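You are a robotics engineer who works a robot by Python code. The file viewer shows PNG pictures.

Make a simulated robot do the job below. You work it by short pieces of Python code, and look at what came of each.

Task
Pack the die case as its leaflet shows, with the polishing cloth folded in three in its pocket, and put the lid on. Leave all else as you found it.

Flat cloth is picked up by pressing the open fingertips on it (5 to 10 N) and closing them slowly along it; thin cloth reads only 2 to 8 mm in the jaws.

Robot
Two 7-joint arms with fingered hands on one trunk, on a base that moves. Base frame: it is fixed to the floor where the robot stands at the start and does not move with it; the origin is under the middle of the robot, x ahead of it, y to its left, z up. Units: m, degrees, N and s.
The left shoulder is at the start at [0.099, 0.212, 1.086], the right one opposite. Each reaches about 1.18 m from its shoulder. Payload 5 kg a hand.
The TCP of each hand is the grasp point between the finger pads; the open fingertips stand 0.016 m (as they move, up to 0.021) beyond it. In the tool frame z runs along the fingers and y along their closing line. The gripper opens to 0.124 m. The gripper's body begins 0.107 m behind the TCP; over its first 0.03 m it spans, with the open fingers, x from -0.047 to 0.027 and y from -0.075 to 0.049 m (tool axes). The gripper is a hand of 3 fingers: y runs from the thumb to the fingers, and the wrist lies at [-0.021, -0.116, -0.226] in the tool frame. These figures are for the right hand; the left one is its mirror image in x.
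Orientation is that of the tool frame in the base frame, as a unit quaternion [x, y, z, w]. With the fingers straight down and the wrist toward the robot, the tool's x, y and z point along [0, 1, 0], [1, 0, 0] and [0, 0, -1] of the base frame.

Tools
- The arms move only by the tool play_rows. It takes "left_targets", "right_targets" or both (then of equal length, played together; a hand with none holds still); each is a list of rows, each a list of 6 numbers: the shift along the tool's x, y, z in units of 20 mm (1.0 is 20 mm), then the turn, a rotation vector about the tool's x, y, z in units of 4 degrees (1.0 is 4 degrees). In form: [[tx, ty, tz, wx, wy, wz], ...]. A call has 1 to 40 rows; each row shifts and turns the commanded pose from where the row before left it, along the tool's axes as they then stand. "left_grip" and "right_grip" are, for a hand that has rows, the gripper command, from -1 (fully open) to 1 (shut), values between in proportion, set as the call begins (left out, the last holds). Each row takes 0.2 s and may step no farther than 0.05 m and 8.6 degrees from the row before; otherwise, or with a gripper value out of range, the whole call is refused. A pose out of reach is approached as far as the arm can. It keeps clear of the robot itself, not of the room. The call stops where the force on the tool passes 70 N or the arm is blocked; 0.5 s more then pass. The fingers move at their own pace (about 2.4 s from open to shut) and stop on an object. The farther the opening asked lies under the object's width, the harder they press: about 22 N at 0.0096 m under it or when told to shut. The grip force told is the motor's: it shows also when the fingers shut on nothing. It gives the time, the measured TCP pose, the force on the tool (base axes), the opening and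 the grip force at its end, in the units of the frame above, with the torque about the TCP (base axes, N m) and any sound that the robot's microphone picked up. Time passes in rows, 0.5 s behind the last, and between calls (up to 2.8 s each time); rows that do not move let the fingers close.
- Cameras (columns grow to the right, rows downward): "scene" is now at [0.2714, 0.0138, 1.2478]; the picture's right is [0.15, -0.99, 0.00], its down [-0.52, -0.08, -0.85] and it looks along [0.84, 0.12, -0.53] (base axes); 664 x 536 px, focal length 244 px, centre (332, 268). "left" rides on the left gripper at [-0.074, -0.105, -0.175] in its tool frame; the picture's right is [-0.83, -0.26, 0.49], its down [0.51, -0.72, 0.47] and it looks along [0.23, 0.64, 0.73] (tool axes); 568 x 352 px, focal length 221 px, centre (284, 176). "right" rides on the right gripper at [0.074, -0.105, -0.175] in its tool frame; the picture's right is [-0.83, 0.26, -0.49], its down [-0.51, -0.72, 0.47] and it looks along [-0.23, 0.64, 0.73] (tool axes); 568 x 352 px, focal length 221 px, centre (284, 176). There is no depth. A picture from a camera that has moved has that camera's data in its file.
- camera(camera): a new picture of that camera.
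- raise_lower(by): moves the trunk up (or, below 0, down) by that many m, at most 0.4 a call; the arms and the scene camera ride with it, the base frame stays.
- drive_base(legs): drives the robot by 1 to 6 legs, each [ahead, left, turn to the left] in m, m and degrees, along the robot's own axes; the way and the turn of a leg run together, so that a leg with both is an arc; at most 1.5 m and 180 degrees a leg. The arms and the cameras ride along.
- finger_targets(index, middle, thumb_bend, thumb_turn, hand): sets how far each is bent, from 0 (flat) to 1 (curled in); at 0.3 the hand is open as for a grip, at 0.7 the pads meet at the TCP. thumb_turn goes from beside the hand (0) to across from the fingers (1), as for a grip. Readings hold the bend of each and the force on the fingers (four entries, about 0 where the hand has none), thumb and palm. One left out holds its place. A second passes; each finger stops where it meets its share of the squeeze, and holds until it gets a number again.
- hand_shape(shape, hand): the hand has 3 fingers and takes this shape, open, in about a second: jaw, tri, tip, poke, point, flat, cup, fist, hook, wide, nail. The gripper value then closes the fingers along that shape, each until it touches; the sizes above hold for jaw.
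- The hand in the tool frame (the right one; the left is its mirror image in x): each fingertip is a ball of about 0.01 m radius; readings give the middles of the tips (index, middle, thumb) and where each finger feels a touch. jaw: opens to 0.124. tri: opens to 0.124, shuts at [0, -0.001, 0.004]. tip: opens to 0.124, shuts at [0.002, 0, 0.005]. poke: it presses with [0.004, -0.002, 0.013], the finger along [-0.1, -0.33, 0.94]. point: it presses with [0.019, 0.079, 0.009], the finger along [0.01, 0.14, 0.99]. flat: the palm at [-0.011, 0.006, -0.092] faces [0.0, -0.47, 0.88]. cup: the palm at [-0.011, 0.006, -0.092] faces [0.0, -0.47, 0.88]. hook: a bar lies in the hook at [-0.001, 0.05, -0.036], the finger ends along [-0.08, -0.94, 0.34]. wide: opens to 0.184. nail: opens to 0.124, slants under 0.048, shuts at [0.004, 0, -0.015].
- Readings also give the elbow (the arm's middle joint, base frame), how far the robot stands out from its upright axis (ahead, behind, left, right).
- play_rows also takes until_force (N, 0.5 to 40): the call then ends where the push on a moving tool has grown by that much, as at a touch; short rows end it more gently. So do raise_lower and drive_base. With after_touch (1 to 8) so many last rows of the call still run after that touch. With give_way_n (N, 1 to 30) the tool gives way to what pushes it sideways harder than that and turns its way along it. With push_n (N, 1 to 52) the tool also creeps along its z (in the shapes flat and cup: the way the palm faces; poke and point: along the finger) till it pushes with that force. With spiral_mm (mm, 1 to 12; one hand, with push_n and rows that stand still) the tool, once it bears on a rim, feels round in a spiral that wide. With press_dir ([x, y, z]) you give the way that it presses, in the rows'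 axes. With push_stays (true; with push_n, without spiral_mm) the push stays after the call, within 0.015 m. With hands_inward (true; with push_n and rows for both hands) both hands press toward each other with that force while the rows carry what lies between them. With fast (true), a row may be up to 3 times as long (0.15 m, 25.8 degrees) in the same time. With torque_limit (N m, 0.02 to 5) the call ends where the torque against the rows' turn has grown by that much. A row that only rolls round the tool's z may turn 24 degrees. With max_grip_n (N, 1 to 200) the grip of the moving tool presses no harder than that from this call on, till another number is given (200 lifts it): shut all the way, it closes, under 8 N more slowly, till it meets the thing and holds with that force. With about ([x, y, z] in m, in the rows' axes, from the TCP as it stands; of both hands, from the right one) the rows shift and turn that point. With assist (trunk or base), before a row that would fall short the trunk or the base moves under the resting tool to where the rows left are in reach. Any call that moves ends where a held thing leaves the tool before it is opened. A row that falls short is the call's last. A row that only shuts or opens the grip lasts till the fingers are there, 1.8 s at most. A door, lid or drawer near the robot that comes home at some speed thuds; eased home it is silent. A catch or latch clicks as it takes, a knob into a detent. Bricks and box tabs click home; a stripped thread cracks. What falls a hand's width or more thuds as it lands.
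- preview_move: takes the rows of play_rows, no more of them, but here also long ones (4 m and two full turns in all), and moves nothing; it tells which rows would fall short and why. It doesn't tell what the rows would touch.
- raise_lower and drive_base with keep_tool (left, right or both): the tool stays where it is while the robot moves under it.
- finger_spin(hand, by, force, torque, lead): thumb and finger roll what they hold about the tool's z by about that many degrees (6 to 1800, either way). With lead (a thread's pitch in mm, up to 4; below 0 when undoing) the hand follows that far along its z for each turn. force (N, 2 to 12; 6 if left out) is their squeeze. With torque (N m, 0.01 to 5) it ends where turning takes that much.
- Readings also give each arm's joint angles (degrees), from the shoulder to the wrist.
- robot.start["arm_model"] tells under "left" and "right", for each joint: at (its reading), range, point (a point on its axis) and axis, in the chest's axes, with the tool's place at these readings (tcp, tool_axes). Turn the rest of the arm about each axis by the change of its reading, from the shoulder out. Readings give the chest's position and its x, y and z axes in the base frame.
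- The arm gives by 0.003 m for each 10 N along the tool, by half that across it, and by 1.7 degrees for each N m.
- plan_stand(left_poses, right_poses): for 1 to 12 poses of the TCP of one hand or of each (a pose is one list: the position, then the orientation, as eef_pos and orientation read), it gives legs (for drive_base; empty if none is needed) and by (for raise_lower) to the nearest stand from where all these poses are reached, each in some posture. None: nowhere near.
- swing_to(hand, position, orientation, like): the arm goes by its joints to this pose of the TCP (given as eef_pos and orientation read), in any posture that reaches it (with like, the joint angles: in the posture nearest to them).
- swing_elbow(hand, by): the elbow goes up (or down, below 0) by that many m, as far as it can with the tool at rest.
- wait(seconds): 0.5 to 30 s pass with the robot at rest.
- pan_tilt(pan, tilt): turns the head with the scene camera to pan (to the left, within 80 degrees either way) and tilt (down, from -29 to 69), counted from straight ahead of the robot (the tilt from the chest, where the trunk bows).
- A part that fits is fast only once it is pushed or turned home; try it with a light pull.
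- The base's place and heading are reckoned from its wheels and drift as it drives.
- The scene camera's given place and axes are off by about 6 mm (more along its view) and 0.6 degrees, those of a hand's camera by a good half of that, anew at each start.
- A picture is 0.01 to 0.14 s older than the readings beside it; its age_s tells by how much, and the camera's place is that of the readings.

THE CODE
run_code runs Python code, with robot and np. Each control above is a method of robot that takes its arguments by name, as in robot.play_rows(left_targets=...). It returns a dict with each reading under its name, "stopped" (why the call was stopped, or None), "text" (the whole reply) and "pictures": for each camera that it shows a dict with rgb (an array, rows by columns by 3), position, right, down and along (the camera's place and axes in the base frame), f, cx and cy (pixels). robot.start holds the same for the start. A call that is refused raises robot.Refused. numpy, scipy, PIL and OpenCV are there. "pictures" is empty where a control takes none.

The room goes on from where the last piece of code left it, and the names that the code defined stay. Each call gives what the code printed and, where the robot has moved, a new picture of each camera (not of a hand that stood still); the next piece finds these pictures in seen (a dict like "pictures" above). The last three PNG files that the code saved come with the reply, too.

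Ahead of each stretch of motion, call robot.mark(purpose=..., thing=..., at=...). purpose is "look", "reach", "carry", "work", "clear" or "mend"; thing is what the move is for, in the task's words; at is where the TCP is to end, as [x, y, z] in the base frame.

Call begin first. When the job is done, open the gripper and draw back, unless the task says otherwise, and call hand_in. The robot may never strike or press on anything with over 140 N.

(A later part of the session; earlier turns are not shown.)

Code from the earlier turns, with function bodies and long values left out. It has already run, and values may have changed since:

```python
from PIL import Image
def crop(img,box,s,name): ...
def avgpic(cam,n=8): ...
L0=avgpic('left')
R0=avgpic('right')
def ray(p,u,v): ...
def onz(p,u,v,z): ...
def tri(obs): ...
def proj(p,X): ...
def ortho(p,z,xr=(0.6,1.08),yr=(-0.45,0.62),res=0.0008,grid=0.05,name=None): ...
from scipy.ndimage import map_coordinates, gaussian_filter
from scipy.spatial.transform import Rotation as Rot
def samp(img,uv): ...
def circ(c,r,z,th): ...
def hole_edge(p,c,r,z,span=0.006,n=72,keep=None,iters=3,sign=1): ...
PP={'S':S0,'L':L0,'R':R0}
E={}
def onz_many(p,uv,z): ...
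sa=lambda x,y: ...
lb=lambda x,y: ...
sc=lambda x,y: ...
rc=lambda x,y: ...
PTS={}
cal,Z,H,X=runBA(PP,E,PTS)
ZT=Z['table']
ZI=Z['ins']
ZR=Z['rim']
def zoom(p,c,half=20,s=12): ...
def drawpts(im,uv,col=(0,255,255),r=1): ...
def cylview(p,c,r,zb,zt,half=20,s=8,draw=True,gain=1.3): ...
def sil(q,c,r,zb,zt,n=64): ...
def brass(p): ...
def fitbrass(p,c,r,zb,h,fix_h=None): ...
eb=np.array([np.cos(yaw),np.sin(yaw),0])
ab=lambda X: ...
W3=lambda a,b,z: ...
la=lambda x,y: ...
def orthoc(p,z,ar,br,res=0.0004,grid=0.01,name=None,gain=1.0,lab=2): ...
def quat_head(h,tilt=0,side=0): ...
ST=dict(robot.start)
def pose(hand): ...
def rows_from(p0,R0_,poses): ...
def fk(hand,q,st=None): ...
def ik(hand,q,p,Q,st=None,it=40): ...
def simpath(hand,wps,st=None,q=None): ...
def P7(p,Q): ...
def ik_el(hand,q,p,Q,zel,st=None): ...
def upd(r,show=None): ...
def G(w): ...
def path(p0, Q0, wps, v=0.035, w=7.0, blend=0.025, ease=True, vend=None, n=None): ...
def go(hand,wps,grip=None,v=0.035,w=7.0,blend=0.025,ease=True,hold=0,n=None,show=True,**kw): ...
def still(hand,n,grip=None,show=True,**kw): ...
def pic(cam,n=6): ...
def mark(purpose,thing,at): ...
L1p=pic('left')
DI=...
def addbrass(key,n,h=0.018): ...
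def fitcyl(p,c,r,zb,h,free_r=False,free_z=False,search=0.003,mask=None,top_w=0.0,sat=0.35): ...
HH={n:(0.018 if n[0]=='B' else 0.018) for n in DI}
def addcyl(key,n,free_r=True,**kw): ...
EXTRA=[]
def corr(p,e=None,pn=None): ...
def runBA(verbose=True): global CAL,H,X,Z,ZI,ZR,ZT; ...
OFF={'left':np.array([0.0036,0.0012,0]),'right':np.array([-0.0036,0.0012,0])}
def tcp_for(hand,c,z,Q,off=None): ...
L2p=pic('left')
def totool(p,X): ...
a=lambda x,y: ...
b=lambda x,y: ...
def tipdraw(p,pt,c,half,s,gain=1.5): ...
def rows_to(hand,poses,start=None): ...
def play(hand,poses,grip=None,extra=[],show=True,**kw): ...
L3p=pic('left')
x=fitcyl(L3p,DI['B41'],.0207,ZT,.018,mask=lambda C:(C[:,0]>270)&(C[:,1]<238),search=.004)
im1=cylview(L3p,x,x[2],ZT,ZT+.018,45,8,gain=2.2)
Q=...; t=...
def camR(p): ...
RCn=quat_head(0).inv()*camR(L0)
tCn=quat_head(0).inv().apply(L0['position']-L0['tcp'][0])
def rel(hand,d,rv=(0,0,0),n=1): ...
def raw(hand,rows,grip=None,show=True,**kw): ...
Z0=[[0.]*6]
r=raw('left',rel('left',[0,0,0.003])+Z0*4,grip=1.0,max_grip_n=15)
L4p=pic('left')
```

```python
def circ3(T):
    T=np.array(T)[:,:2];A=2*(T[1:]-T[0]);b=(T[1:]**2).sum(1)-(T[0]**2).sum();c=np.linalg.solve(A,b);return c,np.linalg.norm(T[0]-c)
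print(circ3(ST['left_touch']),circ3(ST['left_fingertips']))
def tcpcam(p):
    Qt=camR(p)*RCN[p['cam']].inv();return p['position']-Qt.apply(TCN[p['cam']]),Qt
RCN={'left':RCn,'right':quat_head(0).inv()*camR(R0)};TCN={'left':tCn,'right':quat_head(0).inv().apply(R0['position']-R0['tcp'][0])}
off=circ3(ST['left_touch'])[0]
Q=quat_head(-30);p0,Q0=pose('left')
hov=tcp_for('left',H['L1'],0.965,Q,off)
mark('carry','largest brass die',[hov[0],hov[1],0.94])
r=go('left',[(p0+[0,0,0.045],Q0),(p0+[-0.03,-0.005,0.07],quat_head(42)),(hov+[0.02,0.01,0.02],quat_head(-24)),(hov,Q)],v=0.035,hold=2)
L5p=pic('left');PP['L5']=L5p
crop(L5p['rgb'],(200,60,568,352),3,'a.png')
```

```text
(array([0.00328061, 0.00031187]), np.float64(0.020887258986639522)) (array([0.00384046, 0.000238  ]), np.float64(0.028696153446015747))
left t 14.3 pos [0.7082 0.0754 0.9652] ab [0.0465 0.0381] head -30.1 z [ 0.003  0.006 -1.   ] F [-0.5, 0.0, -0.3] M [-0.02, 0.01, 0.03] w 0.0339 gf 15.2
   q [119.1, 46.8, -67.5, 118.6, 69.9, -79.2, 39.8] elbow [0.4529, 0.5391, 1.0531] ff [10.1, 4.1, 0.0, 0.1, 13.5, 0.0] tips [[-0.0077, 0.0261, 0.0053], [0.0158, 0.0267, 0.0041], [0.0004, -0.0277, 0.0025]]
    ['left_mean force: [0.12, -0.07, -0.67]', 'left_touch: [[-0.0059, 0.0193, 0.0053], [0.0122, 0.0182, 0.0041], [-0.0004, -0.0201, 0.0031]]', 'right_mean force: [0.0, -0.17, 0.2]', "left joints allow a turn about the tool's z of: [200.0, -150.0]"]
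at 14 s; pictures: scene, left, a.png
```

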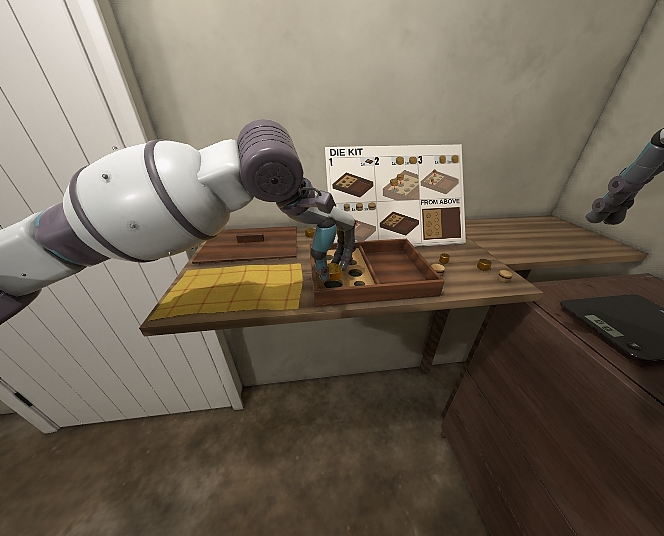

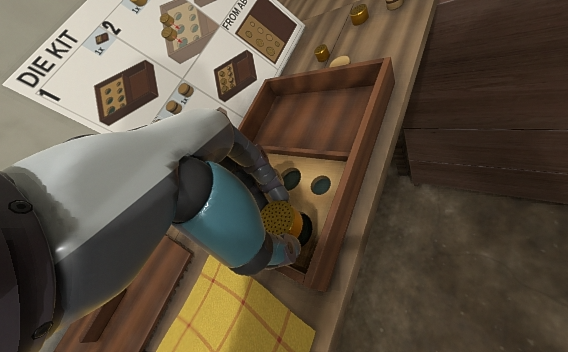

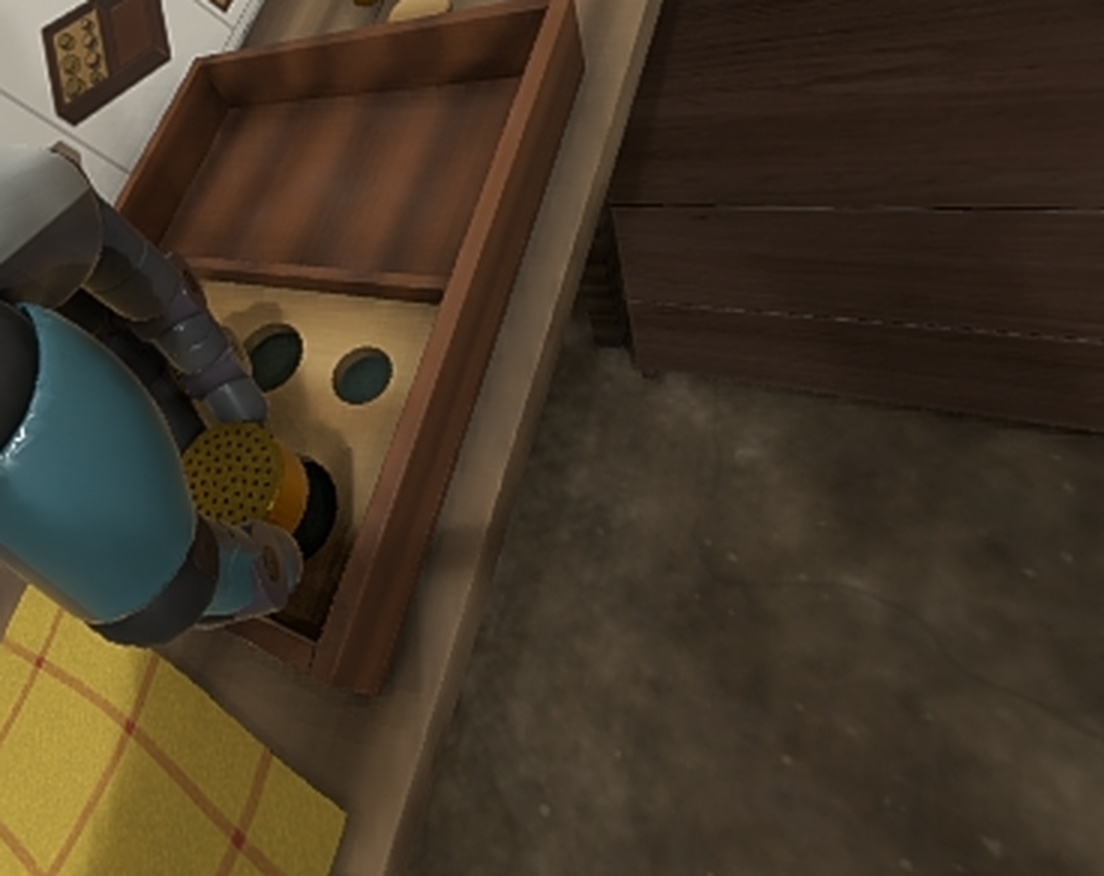

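```python
def addhole(key,h,keep=None,n=90,span=0.004):
    p=PP[key];c,r_,uvs,sd=hole_edge(corr(p),H[h],H[h][2],ZI,keep=keep,n=n,span=span);E[key,h]=uvs;print(key,h,c.round(4),round(2*r_,4),round(sd,5),len(uvs),'d',((c-H[h][:2])*1000).round(1));return uvs
u1=addhole('L5','R1');u2=addhole('L5','R2',keep=lambda t:(t>140)&(t<330));u3=addhole('L5','L1',keep=lambda t:(t>190)&(t<290),n=180)
a=lambda x,y:(200+x/3,60+y/3)
PTS['BR'][1].append(('L5',*a(196,57)))
for g,uv in(('g4',(130,726)),('g9',(238,839)),('g0',(39,662))): PTS[g][1].append(('L5',*a(*uv)))
PTS['clBR'][1].append(('L5',*a(29,585)))
PTS['clFR']=('cloth',[('S',*sa(1183,658)),('L5',*a(347,815))])
x=addcyl('L3','B41',free_r=False,mask=lambda C:(C[:,0]>270)&(C[:,1]<238))
addcyl('L5','B23');addcyl('L5','B29')
EXTRA[:]=[lambda cal,Z,H,X:(Z['table']-0.902)/0.001]
runBA()
im,T=zoom(L5p,(295,205),45,8);im=np.clip(im*2.,0,255).astype(np.uint8)
for u in(u1,u2,u3):drawpts(im,T(u))
im4,_=zoom(L4p,(295,205),45,8);im4=np.clip(im4*2.,0,255).astype(np.uint8)
Image.fromarray(np.hstack([im4,im])).save('a.png')
print({k:(PP[k]['pn'][:3]*1000).round(2).tolist() for k in PP})
```

```text
L5 R1 [0.7167 0.0191] 0.0247 0.00015 90 d [1.  0.3]
L5 R2 [0.7609 0.0311] 0.0334 0.00014 47 d [0.9 0.2]
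L5 L1 [0.7113 0.0778] 0.043 0.00019 49 d [1.1 0.4]
L3 B41 [0.9183 0.1728 0.0205]
L5 B23 [ 0.8865 -0.2045  0.0119]
L5 B29 [ 0.8665 -0.2996  0.0144]
cost 81.4 1686
scene [ 1.5  1.7 -2. ] [-0.11 -0.24  0.25]
left [ 2.7  1.1 -4.4] [-0.1   0.02  0.24]
right [ 3.2 -3.4  1.5] [0.36 0.13 0.11]
{'ins': 0.9259, 'cloth': 0.9031, 'lid': 0.9117, 'rim': 0.9428, 'table': 0.9019, 'mid': 0.9112} sd [0.0012 0.0006 0.0006]
{'L1': ([0.7113, 0.0764], 0.0423), 'L2': ([0.7695, 0.0923], 0.0366), 'L3': ([0.8256, 0.1077], 0.0305), 'R1': ([0.717, 0.0179], 0.0247), 'R2': ([0.7613, 0.03], 0.0333), 'R3': ([0.8091, 0.043], 0.0275), 'R4': ([0.8507, 0.0543], 0.0212)}
{'clBR': [0.8205, 0.1828, 0.9034], 'lidFR': [0.8477, 0.2015, 0.9118], 'lidBR': [1.0534, 0.2569, 0.9117], 'BL': [0.8594, 0.1636, 0.9427], 'BR': [0.9338, -0.1052, 0.9429], 'FR': [0.7322, -0.1618, 0.9428], 'tFR': [0.7755, -0.3967, 0.9019], 'leafTR': [1.1518, -0.2587, 1.1692], 'leafBR': [1.0138, -0.3009, 0.9019], 'BLb': [0.8615, 0.1631, 0.9019], 'B41': [0.9187, 0.1737, 0.9112], 'B35': [1.0074, 0.1953, 0.9112], 'W20': [0.9704, 0.1612, 0.9114], 'B23': [0.8883, -0.2064, 0.9112], 'B29': [0.8686, -0.3019, 0.9112], 'W32': [0.8231, -0.1733, 0.9112], 'W26': [0.8167, -0.3309, 0.9112], 'clFR': [0.6428, 0.1406, 0.9031]}
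{'S': [0.01, 0.01, -0.0], 'L': [0.03, 0.03, 0.11], 'R': [0.03, -0.03, 0.01], 'L1': [0.0, 0.17, 0.04], 'L2': [0.62, -0.22, 0.0], 'L3': [-0.4, 0.07, -0.02], 'L5': [-0.02, -0.04, -0.16]}
at 14 s; pictures: a.png
```

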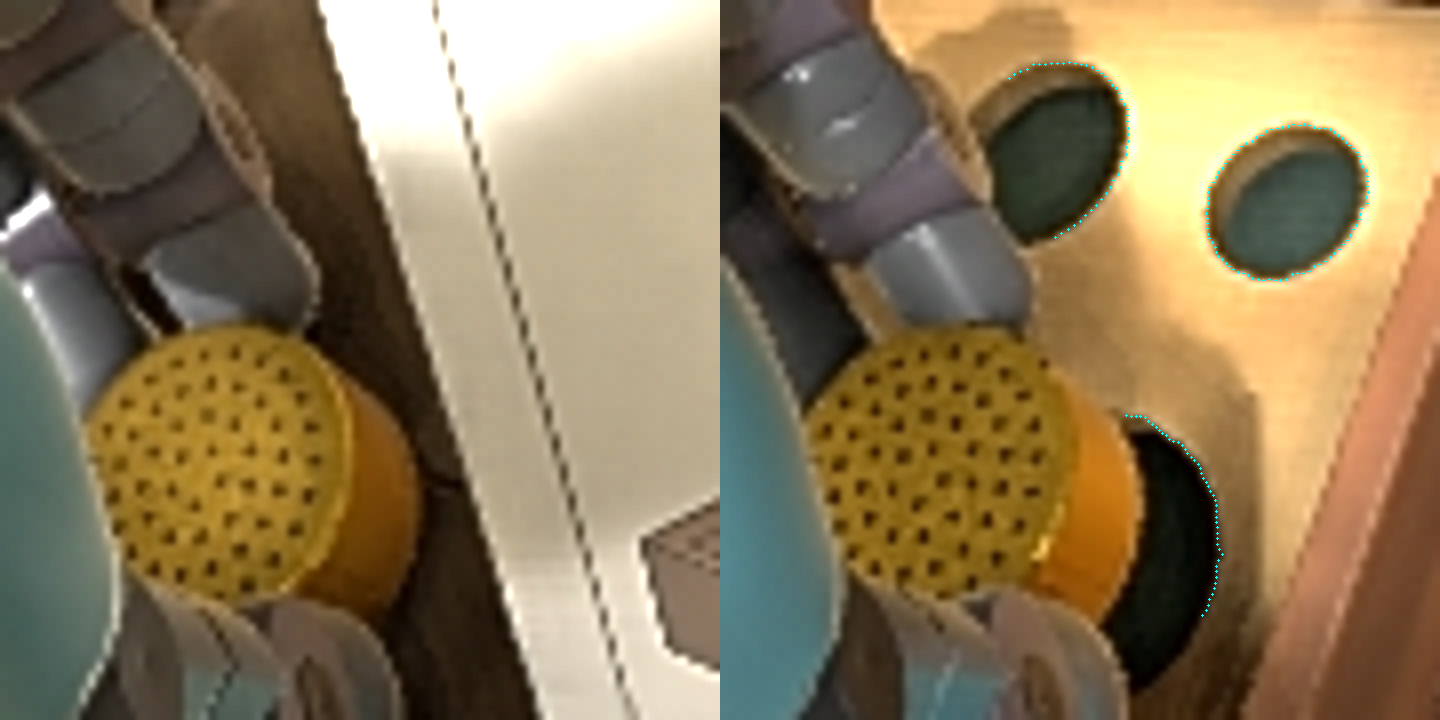

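```python
def held_offset(pg,n,mask,r=None):
    # pg: picture just after the grip (part on the table). returns the centre of the part's foot in camera axes
    x=fitcyl(pg,totool_inv(pg),r or DI[n][2],ZT,HH[n],mask=mask,search=.003,free_r=False)
    q=corr(pg);return camR(q).inv().apply(np.array([x[0],x[1],ZT])-q['position']),x
def totool_inv(p): t,Q=tcpcam(p);return t+Q.apply(OFF[p['cam']])
def held_world(p,hc): q=corr(p);return q['position']+camR(q).apply(hc)
m41=lambda C:(C[:,0]>268)&(C[:,1]<233)
hc,x=held_offset(L4p,'B41',m41,0.0207);print(x)
w=held_world(L5p,hc);print('foot',w,'hole',H['L1'],'shift',(H['L1'][:2]-w[:2])*1000)
x5=fitcyl(L5p,w,.0207,w[2],.018,mask=m41,search=.002);print(x5,(H['L1'][:2]-x5[:2])*1000)
t,Q=tcpcam(L5p);print(t,Q.apply([0,0,1]),Q.inv().apply(w-t))
print('ab L1',ab(H['L1']),'BL',ab(X['BL']),'FR',ab(X['FR']))
Image.fromarray(np.hstack([cylview(L4p,x,x[2],ZT,ZT+.018,35,10,gain=2),cylview(L5p,x5,x5[2],w[2],w[2]+.018,35,10,gain=2)])).save('a.png')
orthoc(L5p,ZR,(-.03,.30),(-.03,.23),name='b.png',gain=1.5,res=.0003);
```

```text
[0.91878069 0.1727468  0.0207    ]
foot [0.71172489 0.07799528 0.94647108] hole [0.71133128 0.07644638 0.02116387] shift [-0.39360883 -1.54890029]
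[0.71153091 0.07779571 0.0207    ] [-0.19963312 -1.34933179]
[0.70860088 0.07575079 0.96425161] [ 0.00065091  0.00594079 -0.99998214] [0.00341257 0.00161743 0.01779558]
ab L1 [0.0463 0.0414] BL [0.0016 0.2073] FR [ 0.2816 -0.0017]
at 14 s; pictures: a.png, b.png
```

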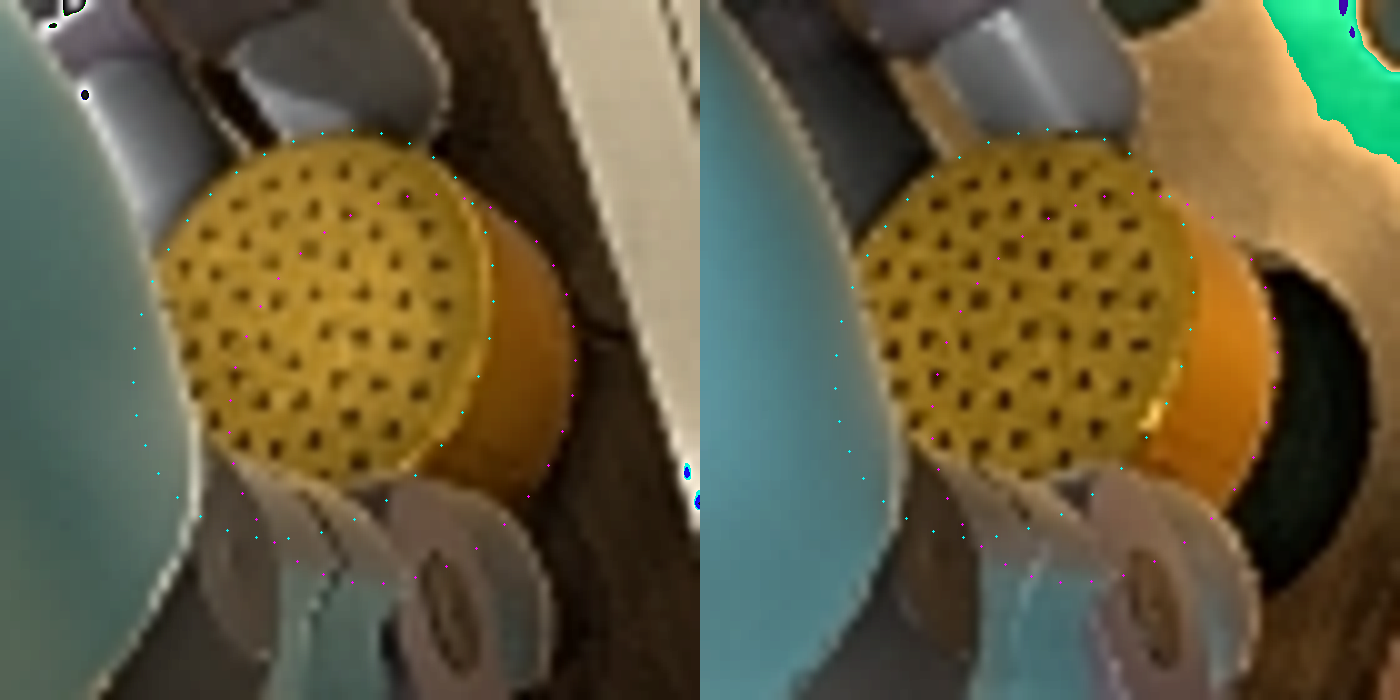

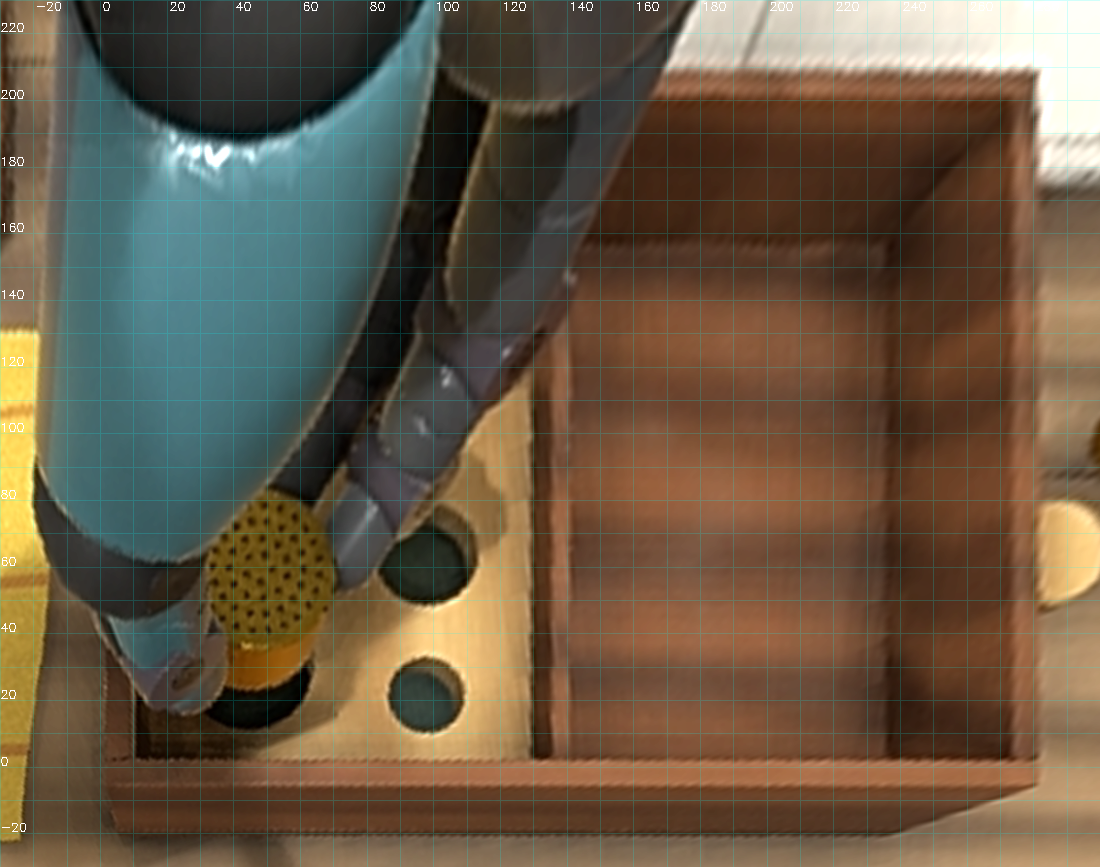

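```python
def relpath(hand,d,n,lat_first=True):
    d=np.array(d,float);u=np.linspace(0,1,n+1);sz=np.sin(u*np.pi/2)**1.0;sl=np.minimum(1,u*1.6) if lat_first else sz
    Pn=np.stack([d[0]*sl,d[1]*sl,d[2]*sz],1);return sum([rel(hand,Pn[i+1]-Pn[i]) for i in range(n)],[])
r=raw('left',relpath('left',[-0.0003,-0.0014,-(0.9465-ZI-0.003)],4),until_force=None) if False else raw('left',relpath('left',[-0.0003,-0.0014,-(0.9465-ZI-0.003)],4))
L6p=pic('left');PP['L6']=L6p
u1=addhole('L6','R1');u2=addhole('L6','R2',keep=lambda t:(t>170)&(t<310))
w=held_world(L6p,hc);print('foot',w,'shift',(H['L1'][:2]-w[:2])*1000)
im,T=zoom(L6p,(295,205),45,8);im=np.clip(im*2.,0,255).astype(np.uint8)
for u in(u1,u2):drawpts(im,T(u))
th=np.linspace(0,2*np.pi,60);drawpts(im,T(proj(corr(L6p),circ(H['L1'],H['L1'][2],ZI,th))),(255,0,0))
Image.fromarray(im).save('a.png')
```

```text
left t 15.3 pos [0.7073 0.0743 0.9478] ab [0.0473 0.037 ] head -30.0 z [ 0.003  0.006 -1.   ] F [-0.2, -0.6, -0.6] M [0.0, 0.0, -0.01] w 0.0339 gf 15.0
   q [117.6, 46.9, -68.0, 119.1, 68.3, -78.3, 40.2] elbow [0.446, 0.5401, 1.049] ff [10.1, 4.2, 0.1, 0.0, 13.5, 0.0] tips [[-0.0077, 0.0261, 0.0053], [0.0158, 0.0267, 0.0041], [0.0004, -0.0277, 0.0025]]
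    ['left_touch: [[-0.006, 0.0194, 0.0051], [0.0119, 0.0197, 0.0044], [-0.002, -0.0192, 0.0027]]', "left joints allow a turn about the tool's z of: [200.0, -150.0]"]
L6 R1 [0.7172 0.018 ] 0.025 0.00016 90 d [0.1 0.1]
L6 R2 [0.7615 0.03  ] 0.0334 0.00017 35 d [0.1 0. ]
foot [0.7106461  0.07687301 0.93009832] shift [ 0.68517688 -0.42662775]
at 15 s; pictures: scene, left, a.png
```

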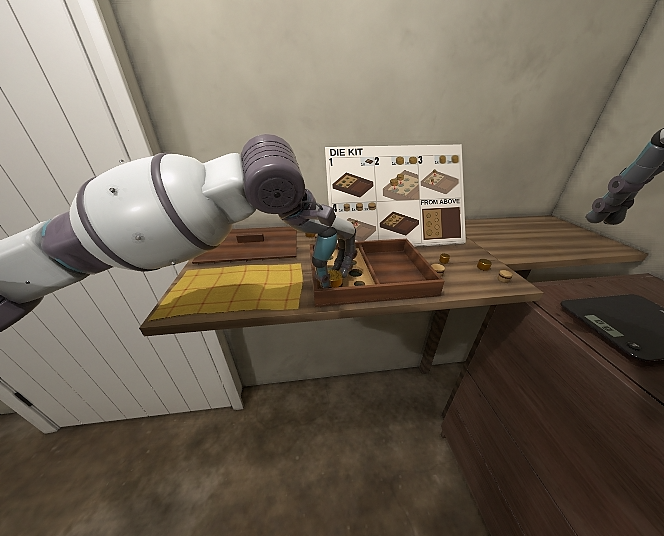

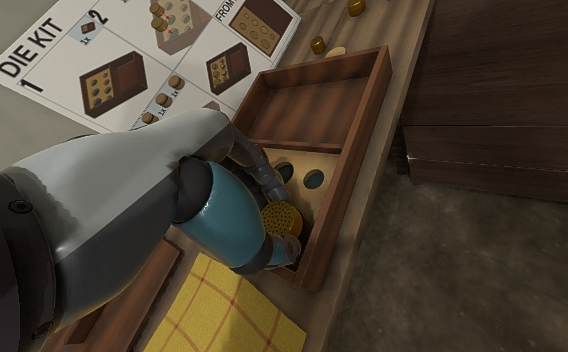

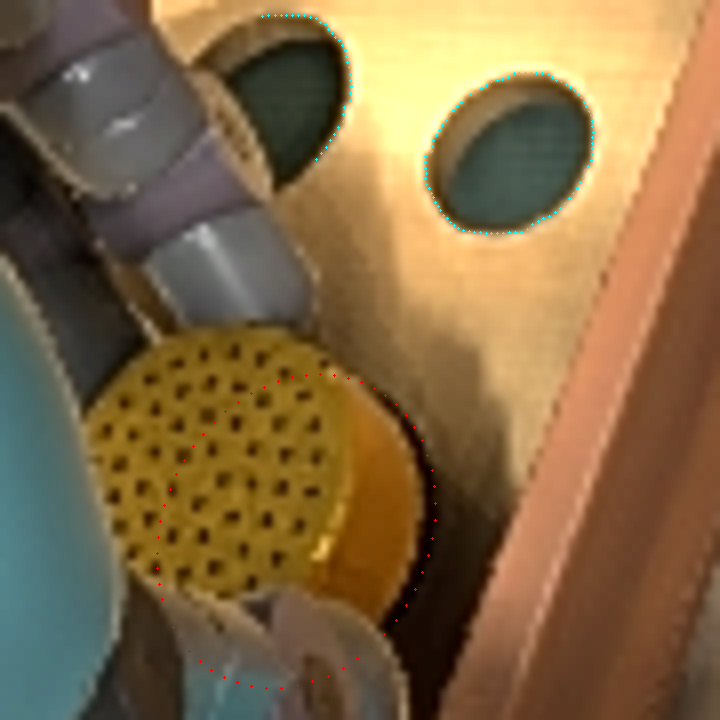

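```python
rows=rel('left',[0.0008,-0.0004,-0.002])+rel('left',[0,0,-0.010],n=8)
r=raw('left',rows,until_force=3.0)
L7p=pic('left');w=held_world(L7p,hc);print('foot',w,'depth',(ZI-w[2])*1000,'shift',(H['L1'][:2]-w[:2])*1000)
def look(p,c=(290,212),half=45,s=8,gain=2.,name='a.png'):
    im,T=zoom(p,c,half,s);im=np.clip(im*float(gain),0,255).astype(np.uint8)
    if name:Image.fromarray(im).save(name)
    return im
look(L7p);
```

```text
STOPPED: stopped in row 8 (left hand): the force on the tool changed by as much as was asked; the commanded pose now lies on the row's line, as far along as the tool got
left t 17.4 pos [0.7083 0.0738 0.9407] ab [0.0481 0.0378] head -30.0 z [ 0.003  0.006 -1.   ] F [-0.2, 0.7, -0.6] M [-0.05, -0.05, -0.05] w 0.0339 gf 15.2
   q [116.9, 46.9, -68.2, 119.1, 67.6, -77.9, 40.2] elbow [0.4481, 0.5389, 1.0424] ff [11.3, 4.2, 0.1, 0.1, 13.8, 0.0] tips [[-0.0077, 0.0261, 0.0053], [0.0158, 0.0267, 0.0041], [0.0004, -0.0277, 0.0025]]
    ['left_touch: [[-0.0063, 0.02, 0.0054], [0.0121, 0.0188, 0.0036], [-0.0013, -0.0201, 0.0036]]', "left joints allow a turn about the tool's z of: [200.0, -160.0]", "stopped in row 8 (left hand): the force on the tool changed by as much as was asked; the commanded pose now lies on the row's line, as far along as the tool got"]
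foot [0.71261111 0.07734807 0.92292429] depth 2.986681542664238 shift [-1.27983475 -0.9016866 ]
at 17 s; pictures: scene, left, a.png
```

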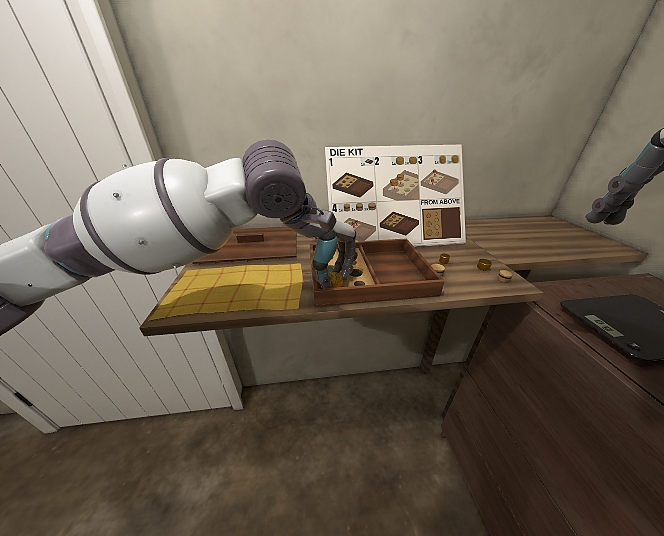

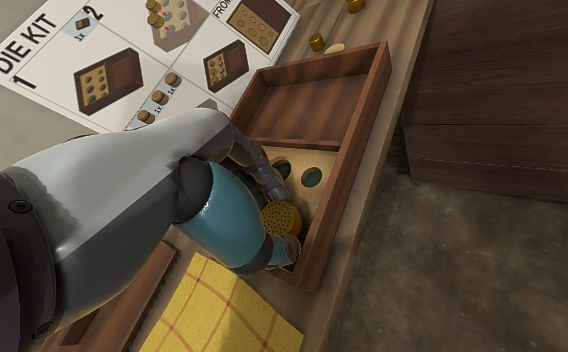

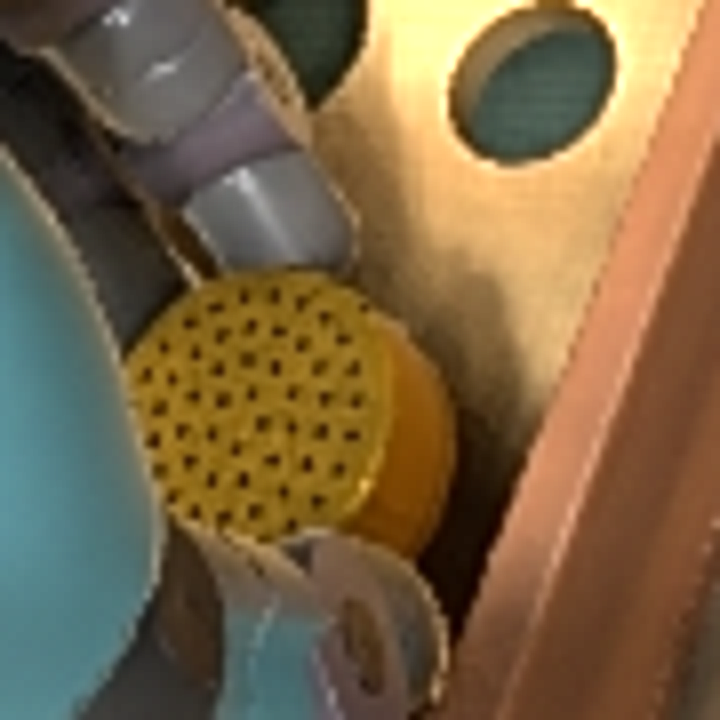

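```python
def mhole(p,h,keep=None,n=90,span=0.004):
    c,r_,uvs,sd=hole_edge(corr(p),H[h],H[h][2],ZI,keep=keep,n=n,span=span);print(h,c.round(4),round(2*r_,4),round(sd,5),len(uvs),'d',((c-H[h][:2])*1000).round(1));return c-H[h][:2]
mhole(L7p,'R1');mhole(L7p,'R2',keep=lambda t:(t>200)&(t<310))
for p in(L5p,L6p,L7p):
    print(fitcyl(p,DI['B23'],DI['B23'][2],ZT,.018).round(4),fitcyl(p,DI['B29'],DI['B29'][2],ZT,.018).round(4),tcpcam(p)[0].round(4),tcpcam(p)[1].apply([0,0,1]).round(4))
Image.fromarray(np.hstack([look(p,name=None,half=35,s=9) for p in(L6p,L7p)])).save('a.png')
```

```text
R1 [0.7177 0.0193] 0.0249 0.00014 90 d [0.7 1.5]
R2 [0.7621 0.0307] 0.0323 0.00022 27 d [0.7 0.7]
[ 0.8884 -0.2067  0.0115] [ 0.8686 -0.3019  0.0145] [0.7086 0.0758 0.9643] [ 0.0007  0.0059 -1.    ]
[ 0.8889 -0.2073  0.0115] [ 0.8684 -0.3027  0.0145] [0.7075 0.0746 0.948 ] [ 0.0005  0.0063 -1.    ]
[ 0.8887 -0.2049  0.0115] [ 0.868  -0.2994  0.0145] [0.7094 0.0751 0.9409] [ 0.0013  0.0071 -1.    ]
at 17 s; pictures: a.png
```

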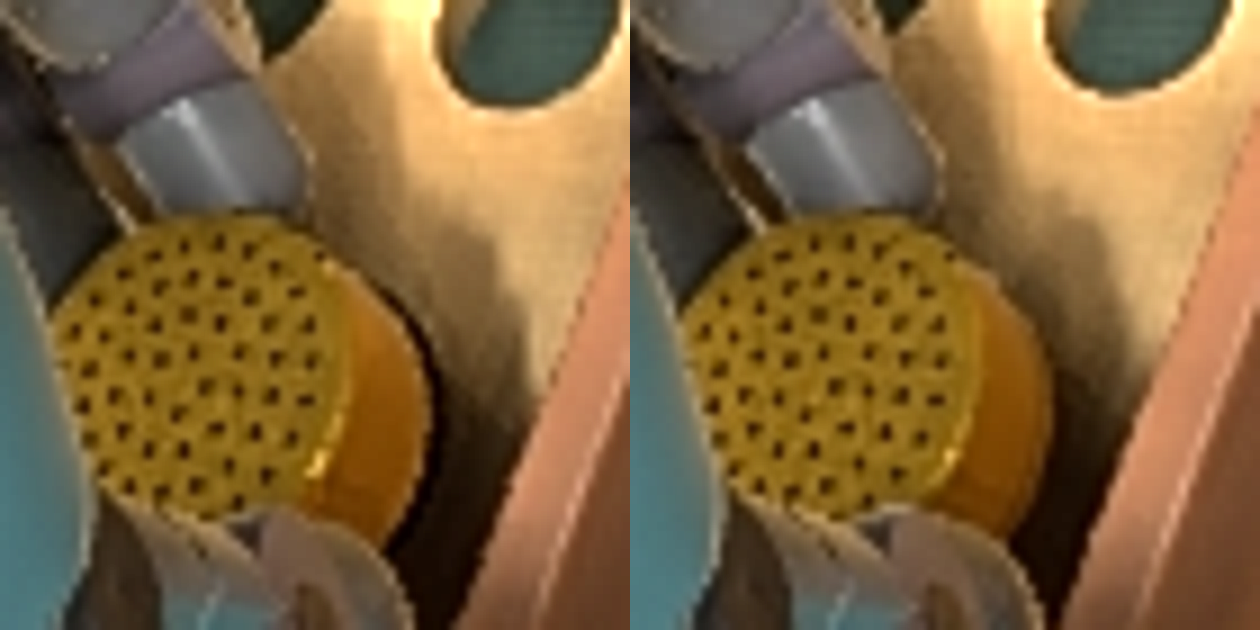

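```python
mark('clear','largest brass die',ST['left_eef_pos'])
r=raw('left',Z0*2,grip=G(0.042))
L8p=pic('left')
w=held_world(L8p,hc)
def seat_depth(p,n,h,d=(0,0),mask=None):
    # height of the part's top over the insert, taking it to be centred in its hole
    q=corr(p);c=H[h][:2]+d;g=gaussian_filter(np.log(p['rgb'].astype(float)+10),(0.4,0.4,0));best=[]
    th=np.linspace(0,2*np.pi,72,endpoint=False)
    for z in np.arange(0.004,0.022,0.0005):
        A=proj(q,circ(c,DI[n][2]-0.0012,ZI+z,th));B=proj(q,circ(c,DI[n][2]+0.0002,ZI+z,th))
        m=mask(A) if mask else np.ones(len(th),bool)
        best.append((np.mean(np.tanh(np.linalg.norm(samp(g,A[m])-samp(g,B[m]),axis=1)/.35)),z))
    return max(best)
d=mhole(L8p,'R1');print(seat_depth(L8p,'B41','L1',d,m41))
Image.fromarray(np.hstack([look(p,name=None,half=35,s=9) for p in(L7p,L8p)])).save('a.png')
```

```text
left t 18.6 pos [0.7083 0.0738 0.9407] ab [0.0481 0.0378] head -30.0 z [ 0.003  0.006 -1.   ] F [-0.2, -0.1, 0.9] M [-0.03, -0.02, 0.01] w 0.0417 gf 0.1
   q [116.9, 46.9, -68.2, 119.1, 67.6, -77.9, 40.2] elbow [0.4481, 0.5389, 1.0424] ff [0.6, 0.0, 0.0, 0.1, 0.0, 0.1] tips [[-0.0086, 0.0302, 0.0053], [0.0153, 0.0301, 0.0038], [-0.0002, -0.0318, 0.004]]
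    ['left_mean force: [-0.29, 0.06, 0.72]', 'left_touch: [[-0.0142, 0.0319, 0.0156], -, -]', 'right_mean force: [-0.01, 0.13, 0.03]', "left joints allow a turn about the tool's z of: [200.0, -160.0]"]
R1 [0.7178 0.0193] 0.0249 0.00015 90 d [0.8 1.5]
(np.float64(0.8862922169410568), np.float64(0.009500000000000005))
at 19 s; pictures: scene, left, a.png
```

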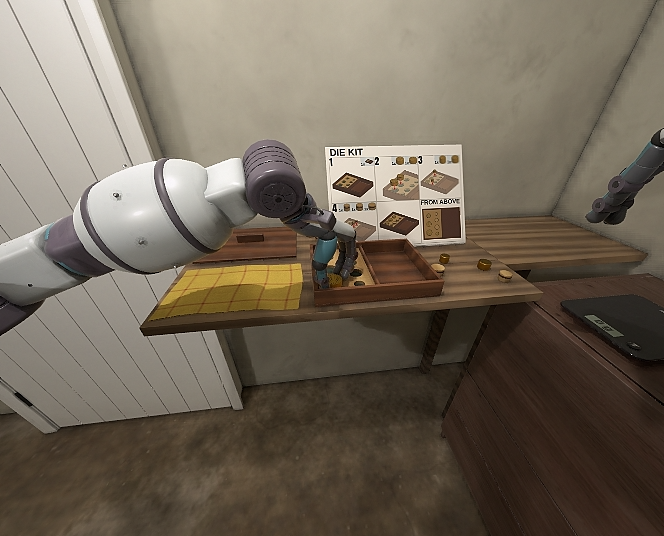

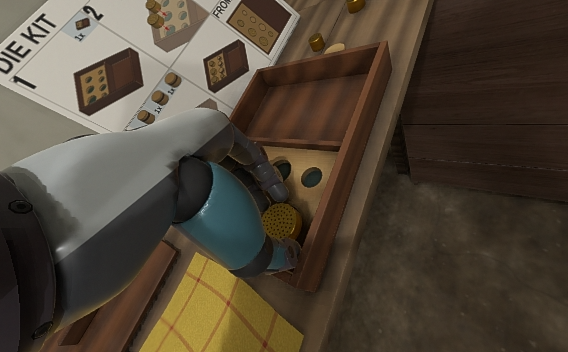

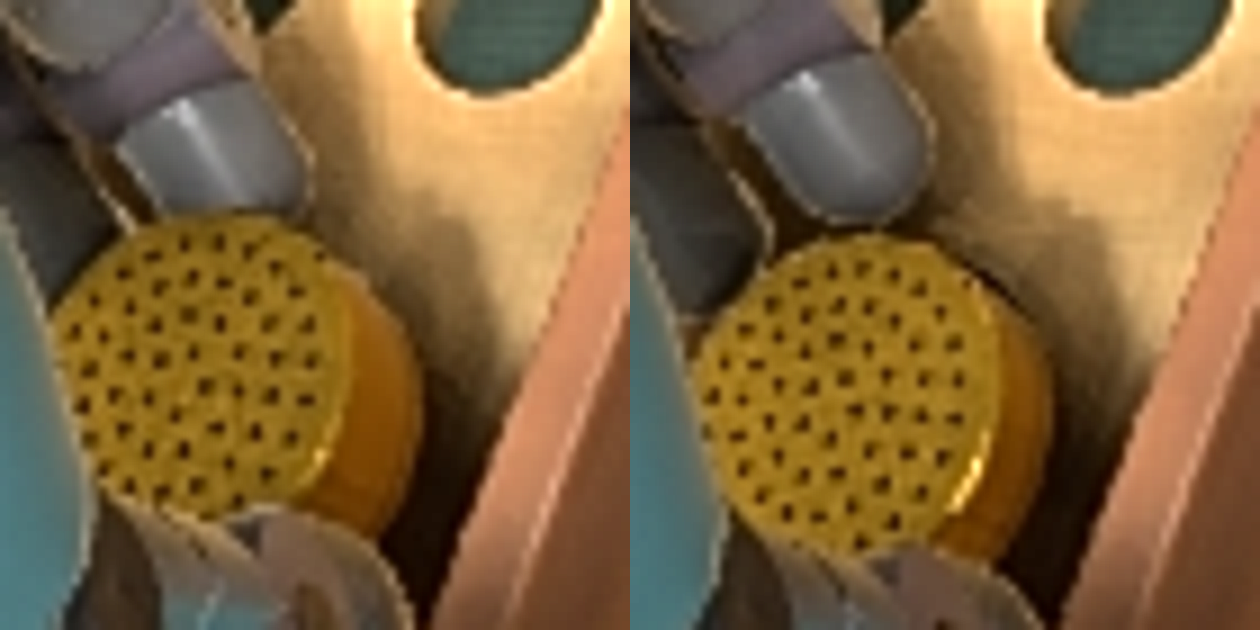

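```python
p0,Q0=pose('left');Q=quat_head(8)
hov=tcp_for('left',DI['B35'],0.96,Q)
mark('reach','second-largest brass die',[hov[0],hov[1],0.9195])
r=go('left',[(p0+[0,0,0.04],Q0),(p0+[0.05,0.03,0.055],quat_head(-22)),(hov+[-0.035,0.0,0.025],quat_head(6)),(hov,Q)],v=0.04)
L9p=pic('left');PP['L9']=L9p
x=fitcyl(L9p,DI['B35'],.0177,ZT,.018,free_r=True);print(x,DI['B35'])
t,Qt=tcpcam(L9p);print(t,Qt.inv().apply([x[0],x[1],t[2]]-t))
Image.fromarray(np.hstack([cylview(L9p,x,x[2],ZT,ZT+.018,60,6,gain=1.8),tipdraw(L9p,L9p,(285,225),60,6)])).save('a.png')
```

```text
left t 21.7 pos [1.0043 0.1894 0.9617] ab [0.0152 0.3539] head 8.2 z [ 0.013 -0.001 -1.   ] F [-11.3, -2.1, 3.1] M [0.17, -0.62, 0.15] w 0.0411 gf 0.0
   q [123.4, 31.1, -71.8, 70.5, 55.4, -78.1, 45.3] elbow [0.5275, 0.4308, 1.0772] ff [0.1, 10.4, 0.1, 0.1, 0.0, 0.0] tips [[-0.0093, 0.0309, 0.0049], [0.0148, 0.0275, 0.0039], [-0.0002, -0.0318, 0.004]]
    ['left_touch: [-, [0.017, 0.071, -0.04], -]', "left joints allow a turn about the tool's z of: [80.0, -90.0]"]
[1.0062875  0.19417958 0.01815606] [np.float64(1.0074133016341522), np.float64(0.19527741970505955), 0.0175]
[1.00460133 0.18851782 0.96223802] [0.00537578 0.00244939 0.00001005]
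at 22 s; pictures: scene, left, a.png
```

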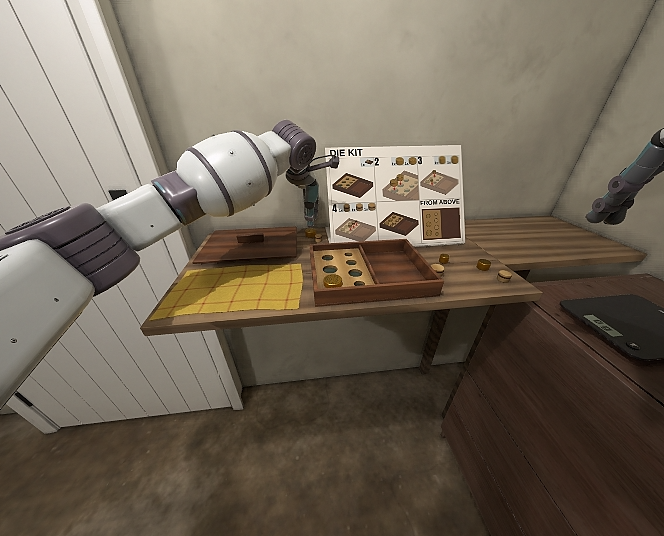

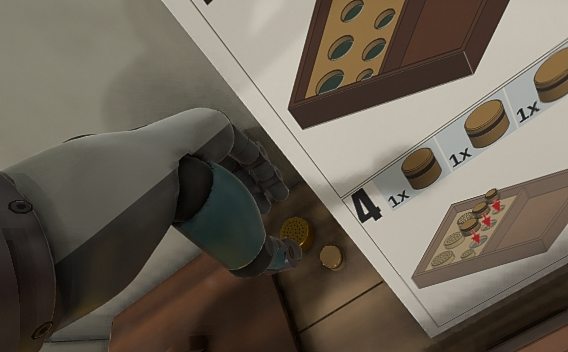

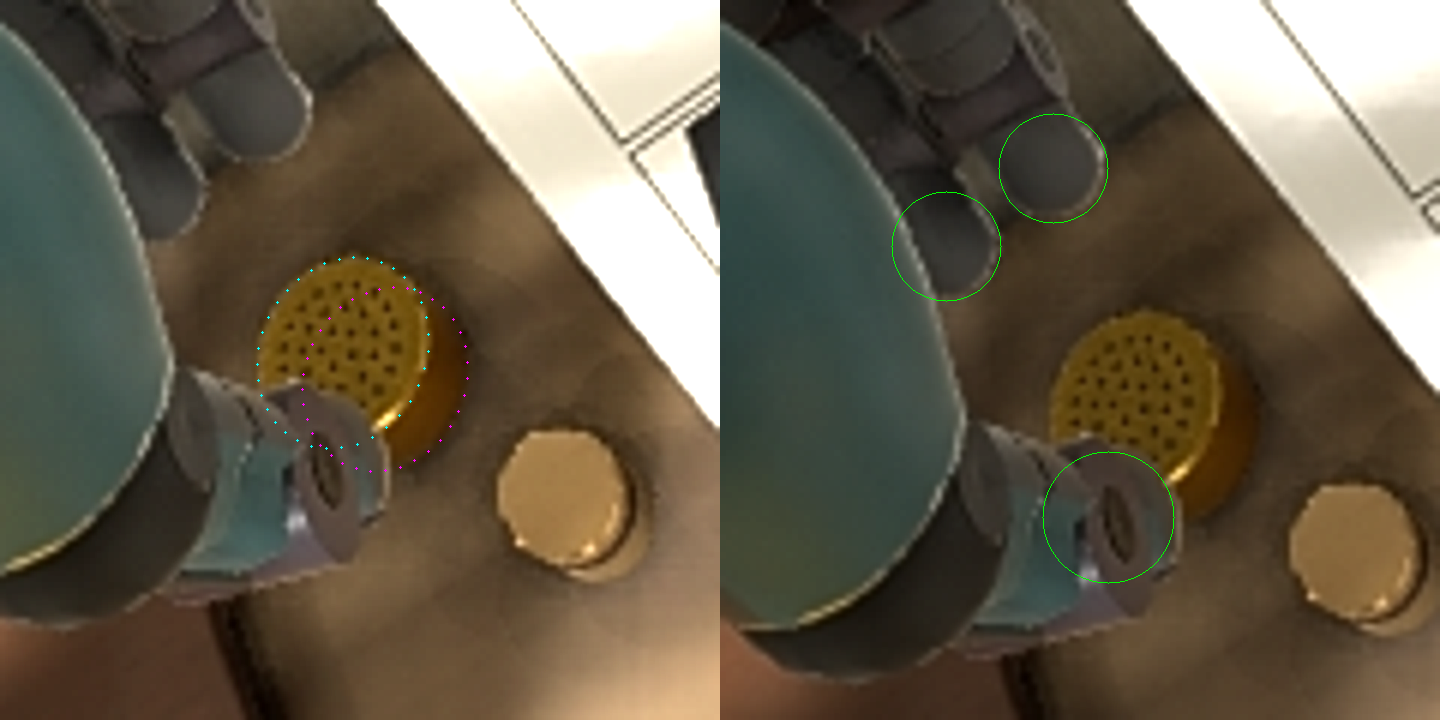

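```python
c=np.array([1.0068,0.1947])
def T_(h,back,z): Q=quat_head(h);return (tcp_for('left',c,z,Q)-eb*back,Q)
mark('mend','second-largest brass die',T_(-33,0,0.945)[0])
ps=path(hov,quat_head(8),[T_(2,0.010,0.96),T_(-22,0.007,0.954),T_(-33,0,0.945)],n=8,blend=0.01)
r=raw('left',rows_from(hov,quat_head(8),ps))
La=pic('left');PP['La']=La
x=fitcyl(La,DI['B35'],.0177,ZT,.018,free_r=True,mask=lambda C:C[:,1]<236);print(x,DI['B35'])
t,Qt=tcpcam(La);print(t,Qt.inv().apply([x[0],x[1],t[2]]-t))
Image.fromarray(np.hstack([cylview(La,x,x[2],ZT,ZT+.018,60,6,gain=1.8),tipdraw(La,La,(285,205),90,4)])).save('a.png')
```

```text
left t 23.7 pos [1.0048 0.191  0.9439] ab [0.0138 0.3548] head -33.3 z [ 0.001 -0.002 -1.   ] F [0.6, 0.3, -0.5] M [0.06, 0.04, -0.02] w 0.0433 gf 0.0
   q [119.7, 31.4, -64.6, 61.7, 78.4, -69.6, -6.6] elbow [0.5197, 0.4338, 1.0539] ff [0.1, 0.0, 0.1, 0.1, 0.0, 0.0] tips [[-0.0093, 0.0309, 0.0049], [0.0158, 0.0308, 0.0044], [-0.0002, -0.0318, 0.004]]
    ["left joints allow a turn about the tool's z of: [50.0, -130.0]"]
[1.00619234 0.19508846 0.01807182] [np.float64(1.0074133016341522), np.float64(0.19527741970505955), 0.0175]
[1.00513371 0.19094957 0.94277715] [ 0.00404228 -0.00138234 -0.00001513]
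at 24 s; pictures: scene, left, a.png
```

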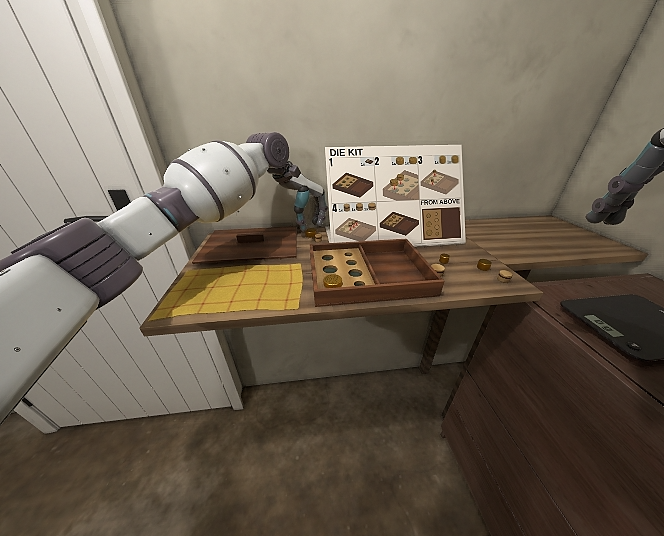

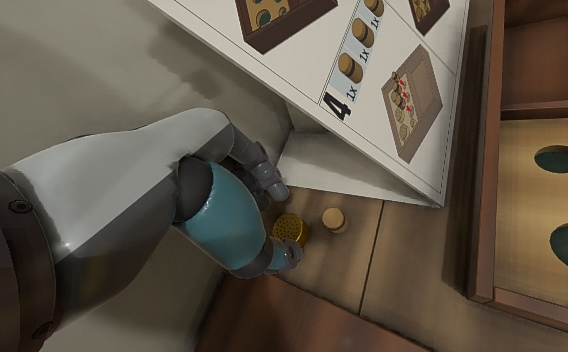

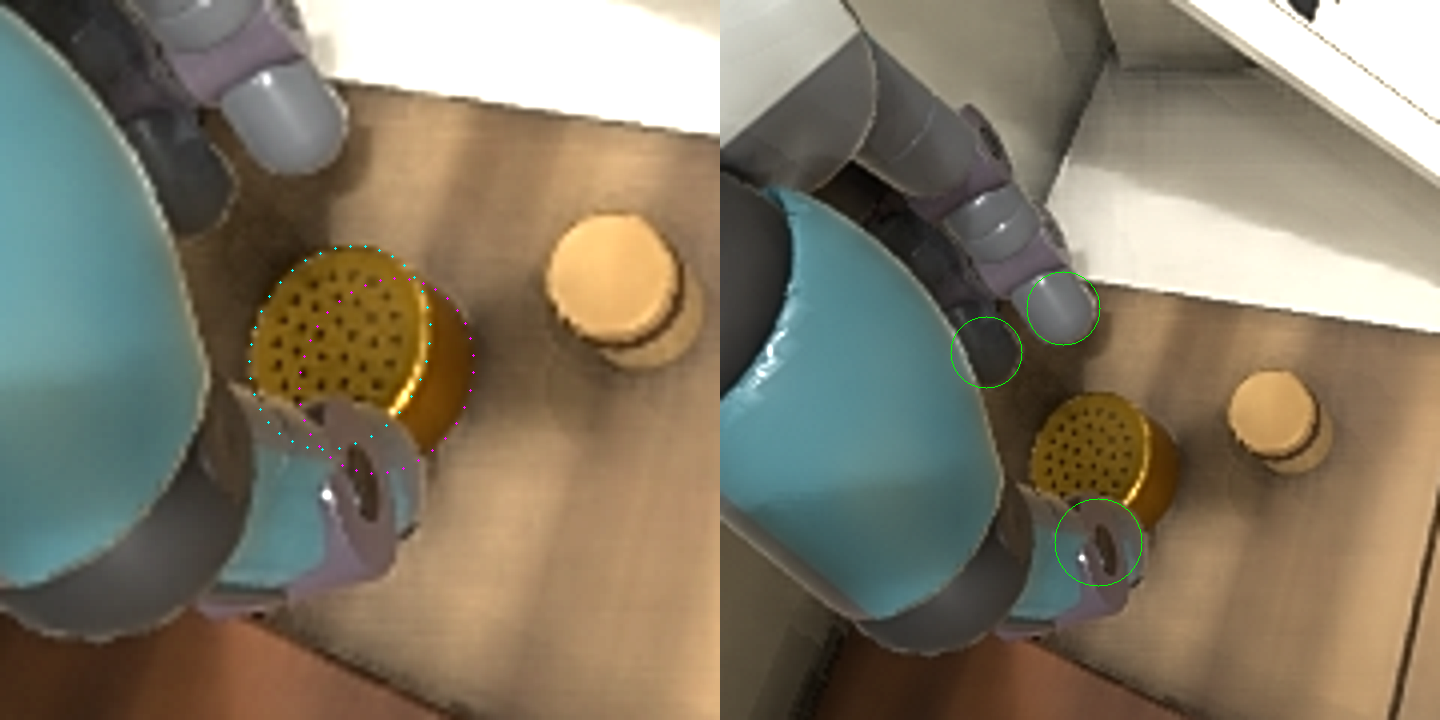

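```python
def grab_down(hand,p,c,ztarget=0.9195,n=5,grip_n=15,off=None,zcur=None,close_rows=4):
    t,Qt=tcpcam(p);o=OFF[hand] if off is None else off
    d=np.array([c[0],c[1],0])-Qt.apply([o[0],o[1],0])-t
    z=zcur if zcur is not None else (t[2]+pose(hand)[0][2])/2
    d[2]=ztarget-z;print('move',d.round(4))
    r=raw(hand,relpath(hand,d,n),show=False)
    if r.get('stopped') or np.linalg.norm(ST[hand+'_ft_force'])>3 or max(ST[hand+'_finger forces'])>1.5:
        upd(r,hand);print('NOT CLOSING');return False
    raw(hand,Z0*close_rows,grip=1.0,max_grip_n=grip_n);return True
OFF['left']=np.array([0.0034,0.0012,0]);OFF['right']=np.array([-0.0034,0.0012,0])
mark('reach','second-largest brass die',[1.004,0.193,0.9195])
grab_down('left',La,x)
Lb=pic('left');print(tcpcam(Lb)[0]);print(circ3(ST['left_touch']))
m35=lambda C:(C[:,0]>268)&(C[:,1]<229)
hc,x=held_offset(Lb,'B35',m35,0.0178);print(x)
Image.fromarray(cylview(Lb,x,x[2],ZT,ZT+.018,35,10,gain=1.5)).save('a.png')
```

```text
move [-0.0018  0.002  -0.0238]
left t 26.7 pos [1.0024 0.193  0.9201] ab [0.0112 0.353 ] head -33.1 z [ 0.002  0.001 -1.   ] F [0.0, 0.3, 0.0] M [0.02, -0.04, 0.0] w 0.0256 gf 15.1
   q [117.8, 32.2, -64.5, 63.0, 77.6, -68.3, -6.3] elbow [0.5177, 0.4388, 1.0383] ff [8.4, 5.3, 0.0, 0.0, 13.1, 0.1] tips [[-0.0076, 0.021, 0.0055], [0.0163, 0.0214, 0.0052], [-0.0003, -0.0248, 0.0033]]
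    ['left_mean force: [0.12, 0.01, 0.09]', 'left_touch: [[-0.003, 0.016, 0.0058], [0.0114, 0.0158, 0.0051], [0.0006, -0.0172, 0.0036]]', 'right_mean force: [0.0, 0.12, 0.01]', "left joints allow a turn about the tool's z of: [50.0, -130.0]"]
[1.00296886 0.19281946 0.92058883]
(array([ 0.00397863, -0.00003846]), np.float64(0.017490956514511553))
[1.00674501 0.19645566 0.0178    ]
at 27 s; pictures: scene, left, a.png
```

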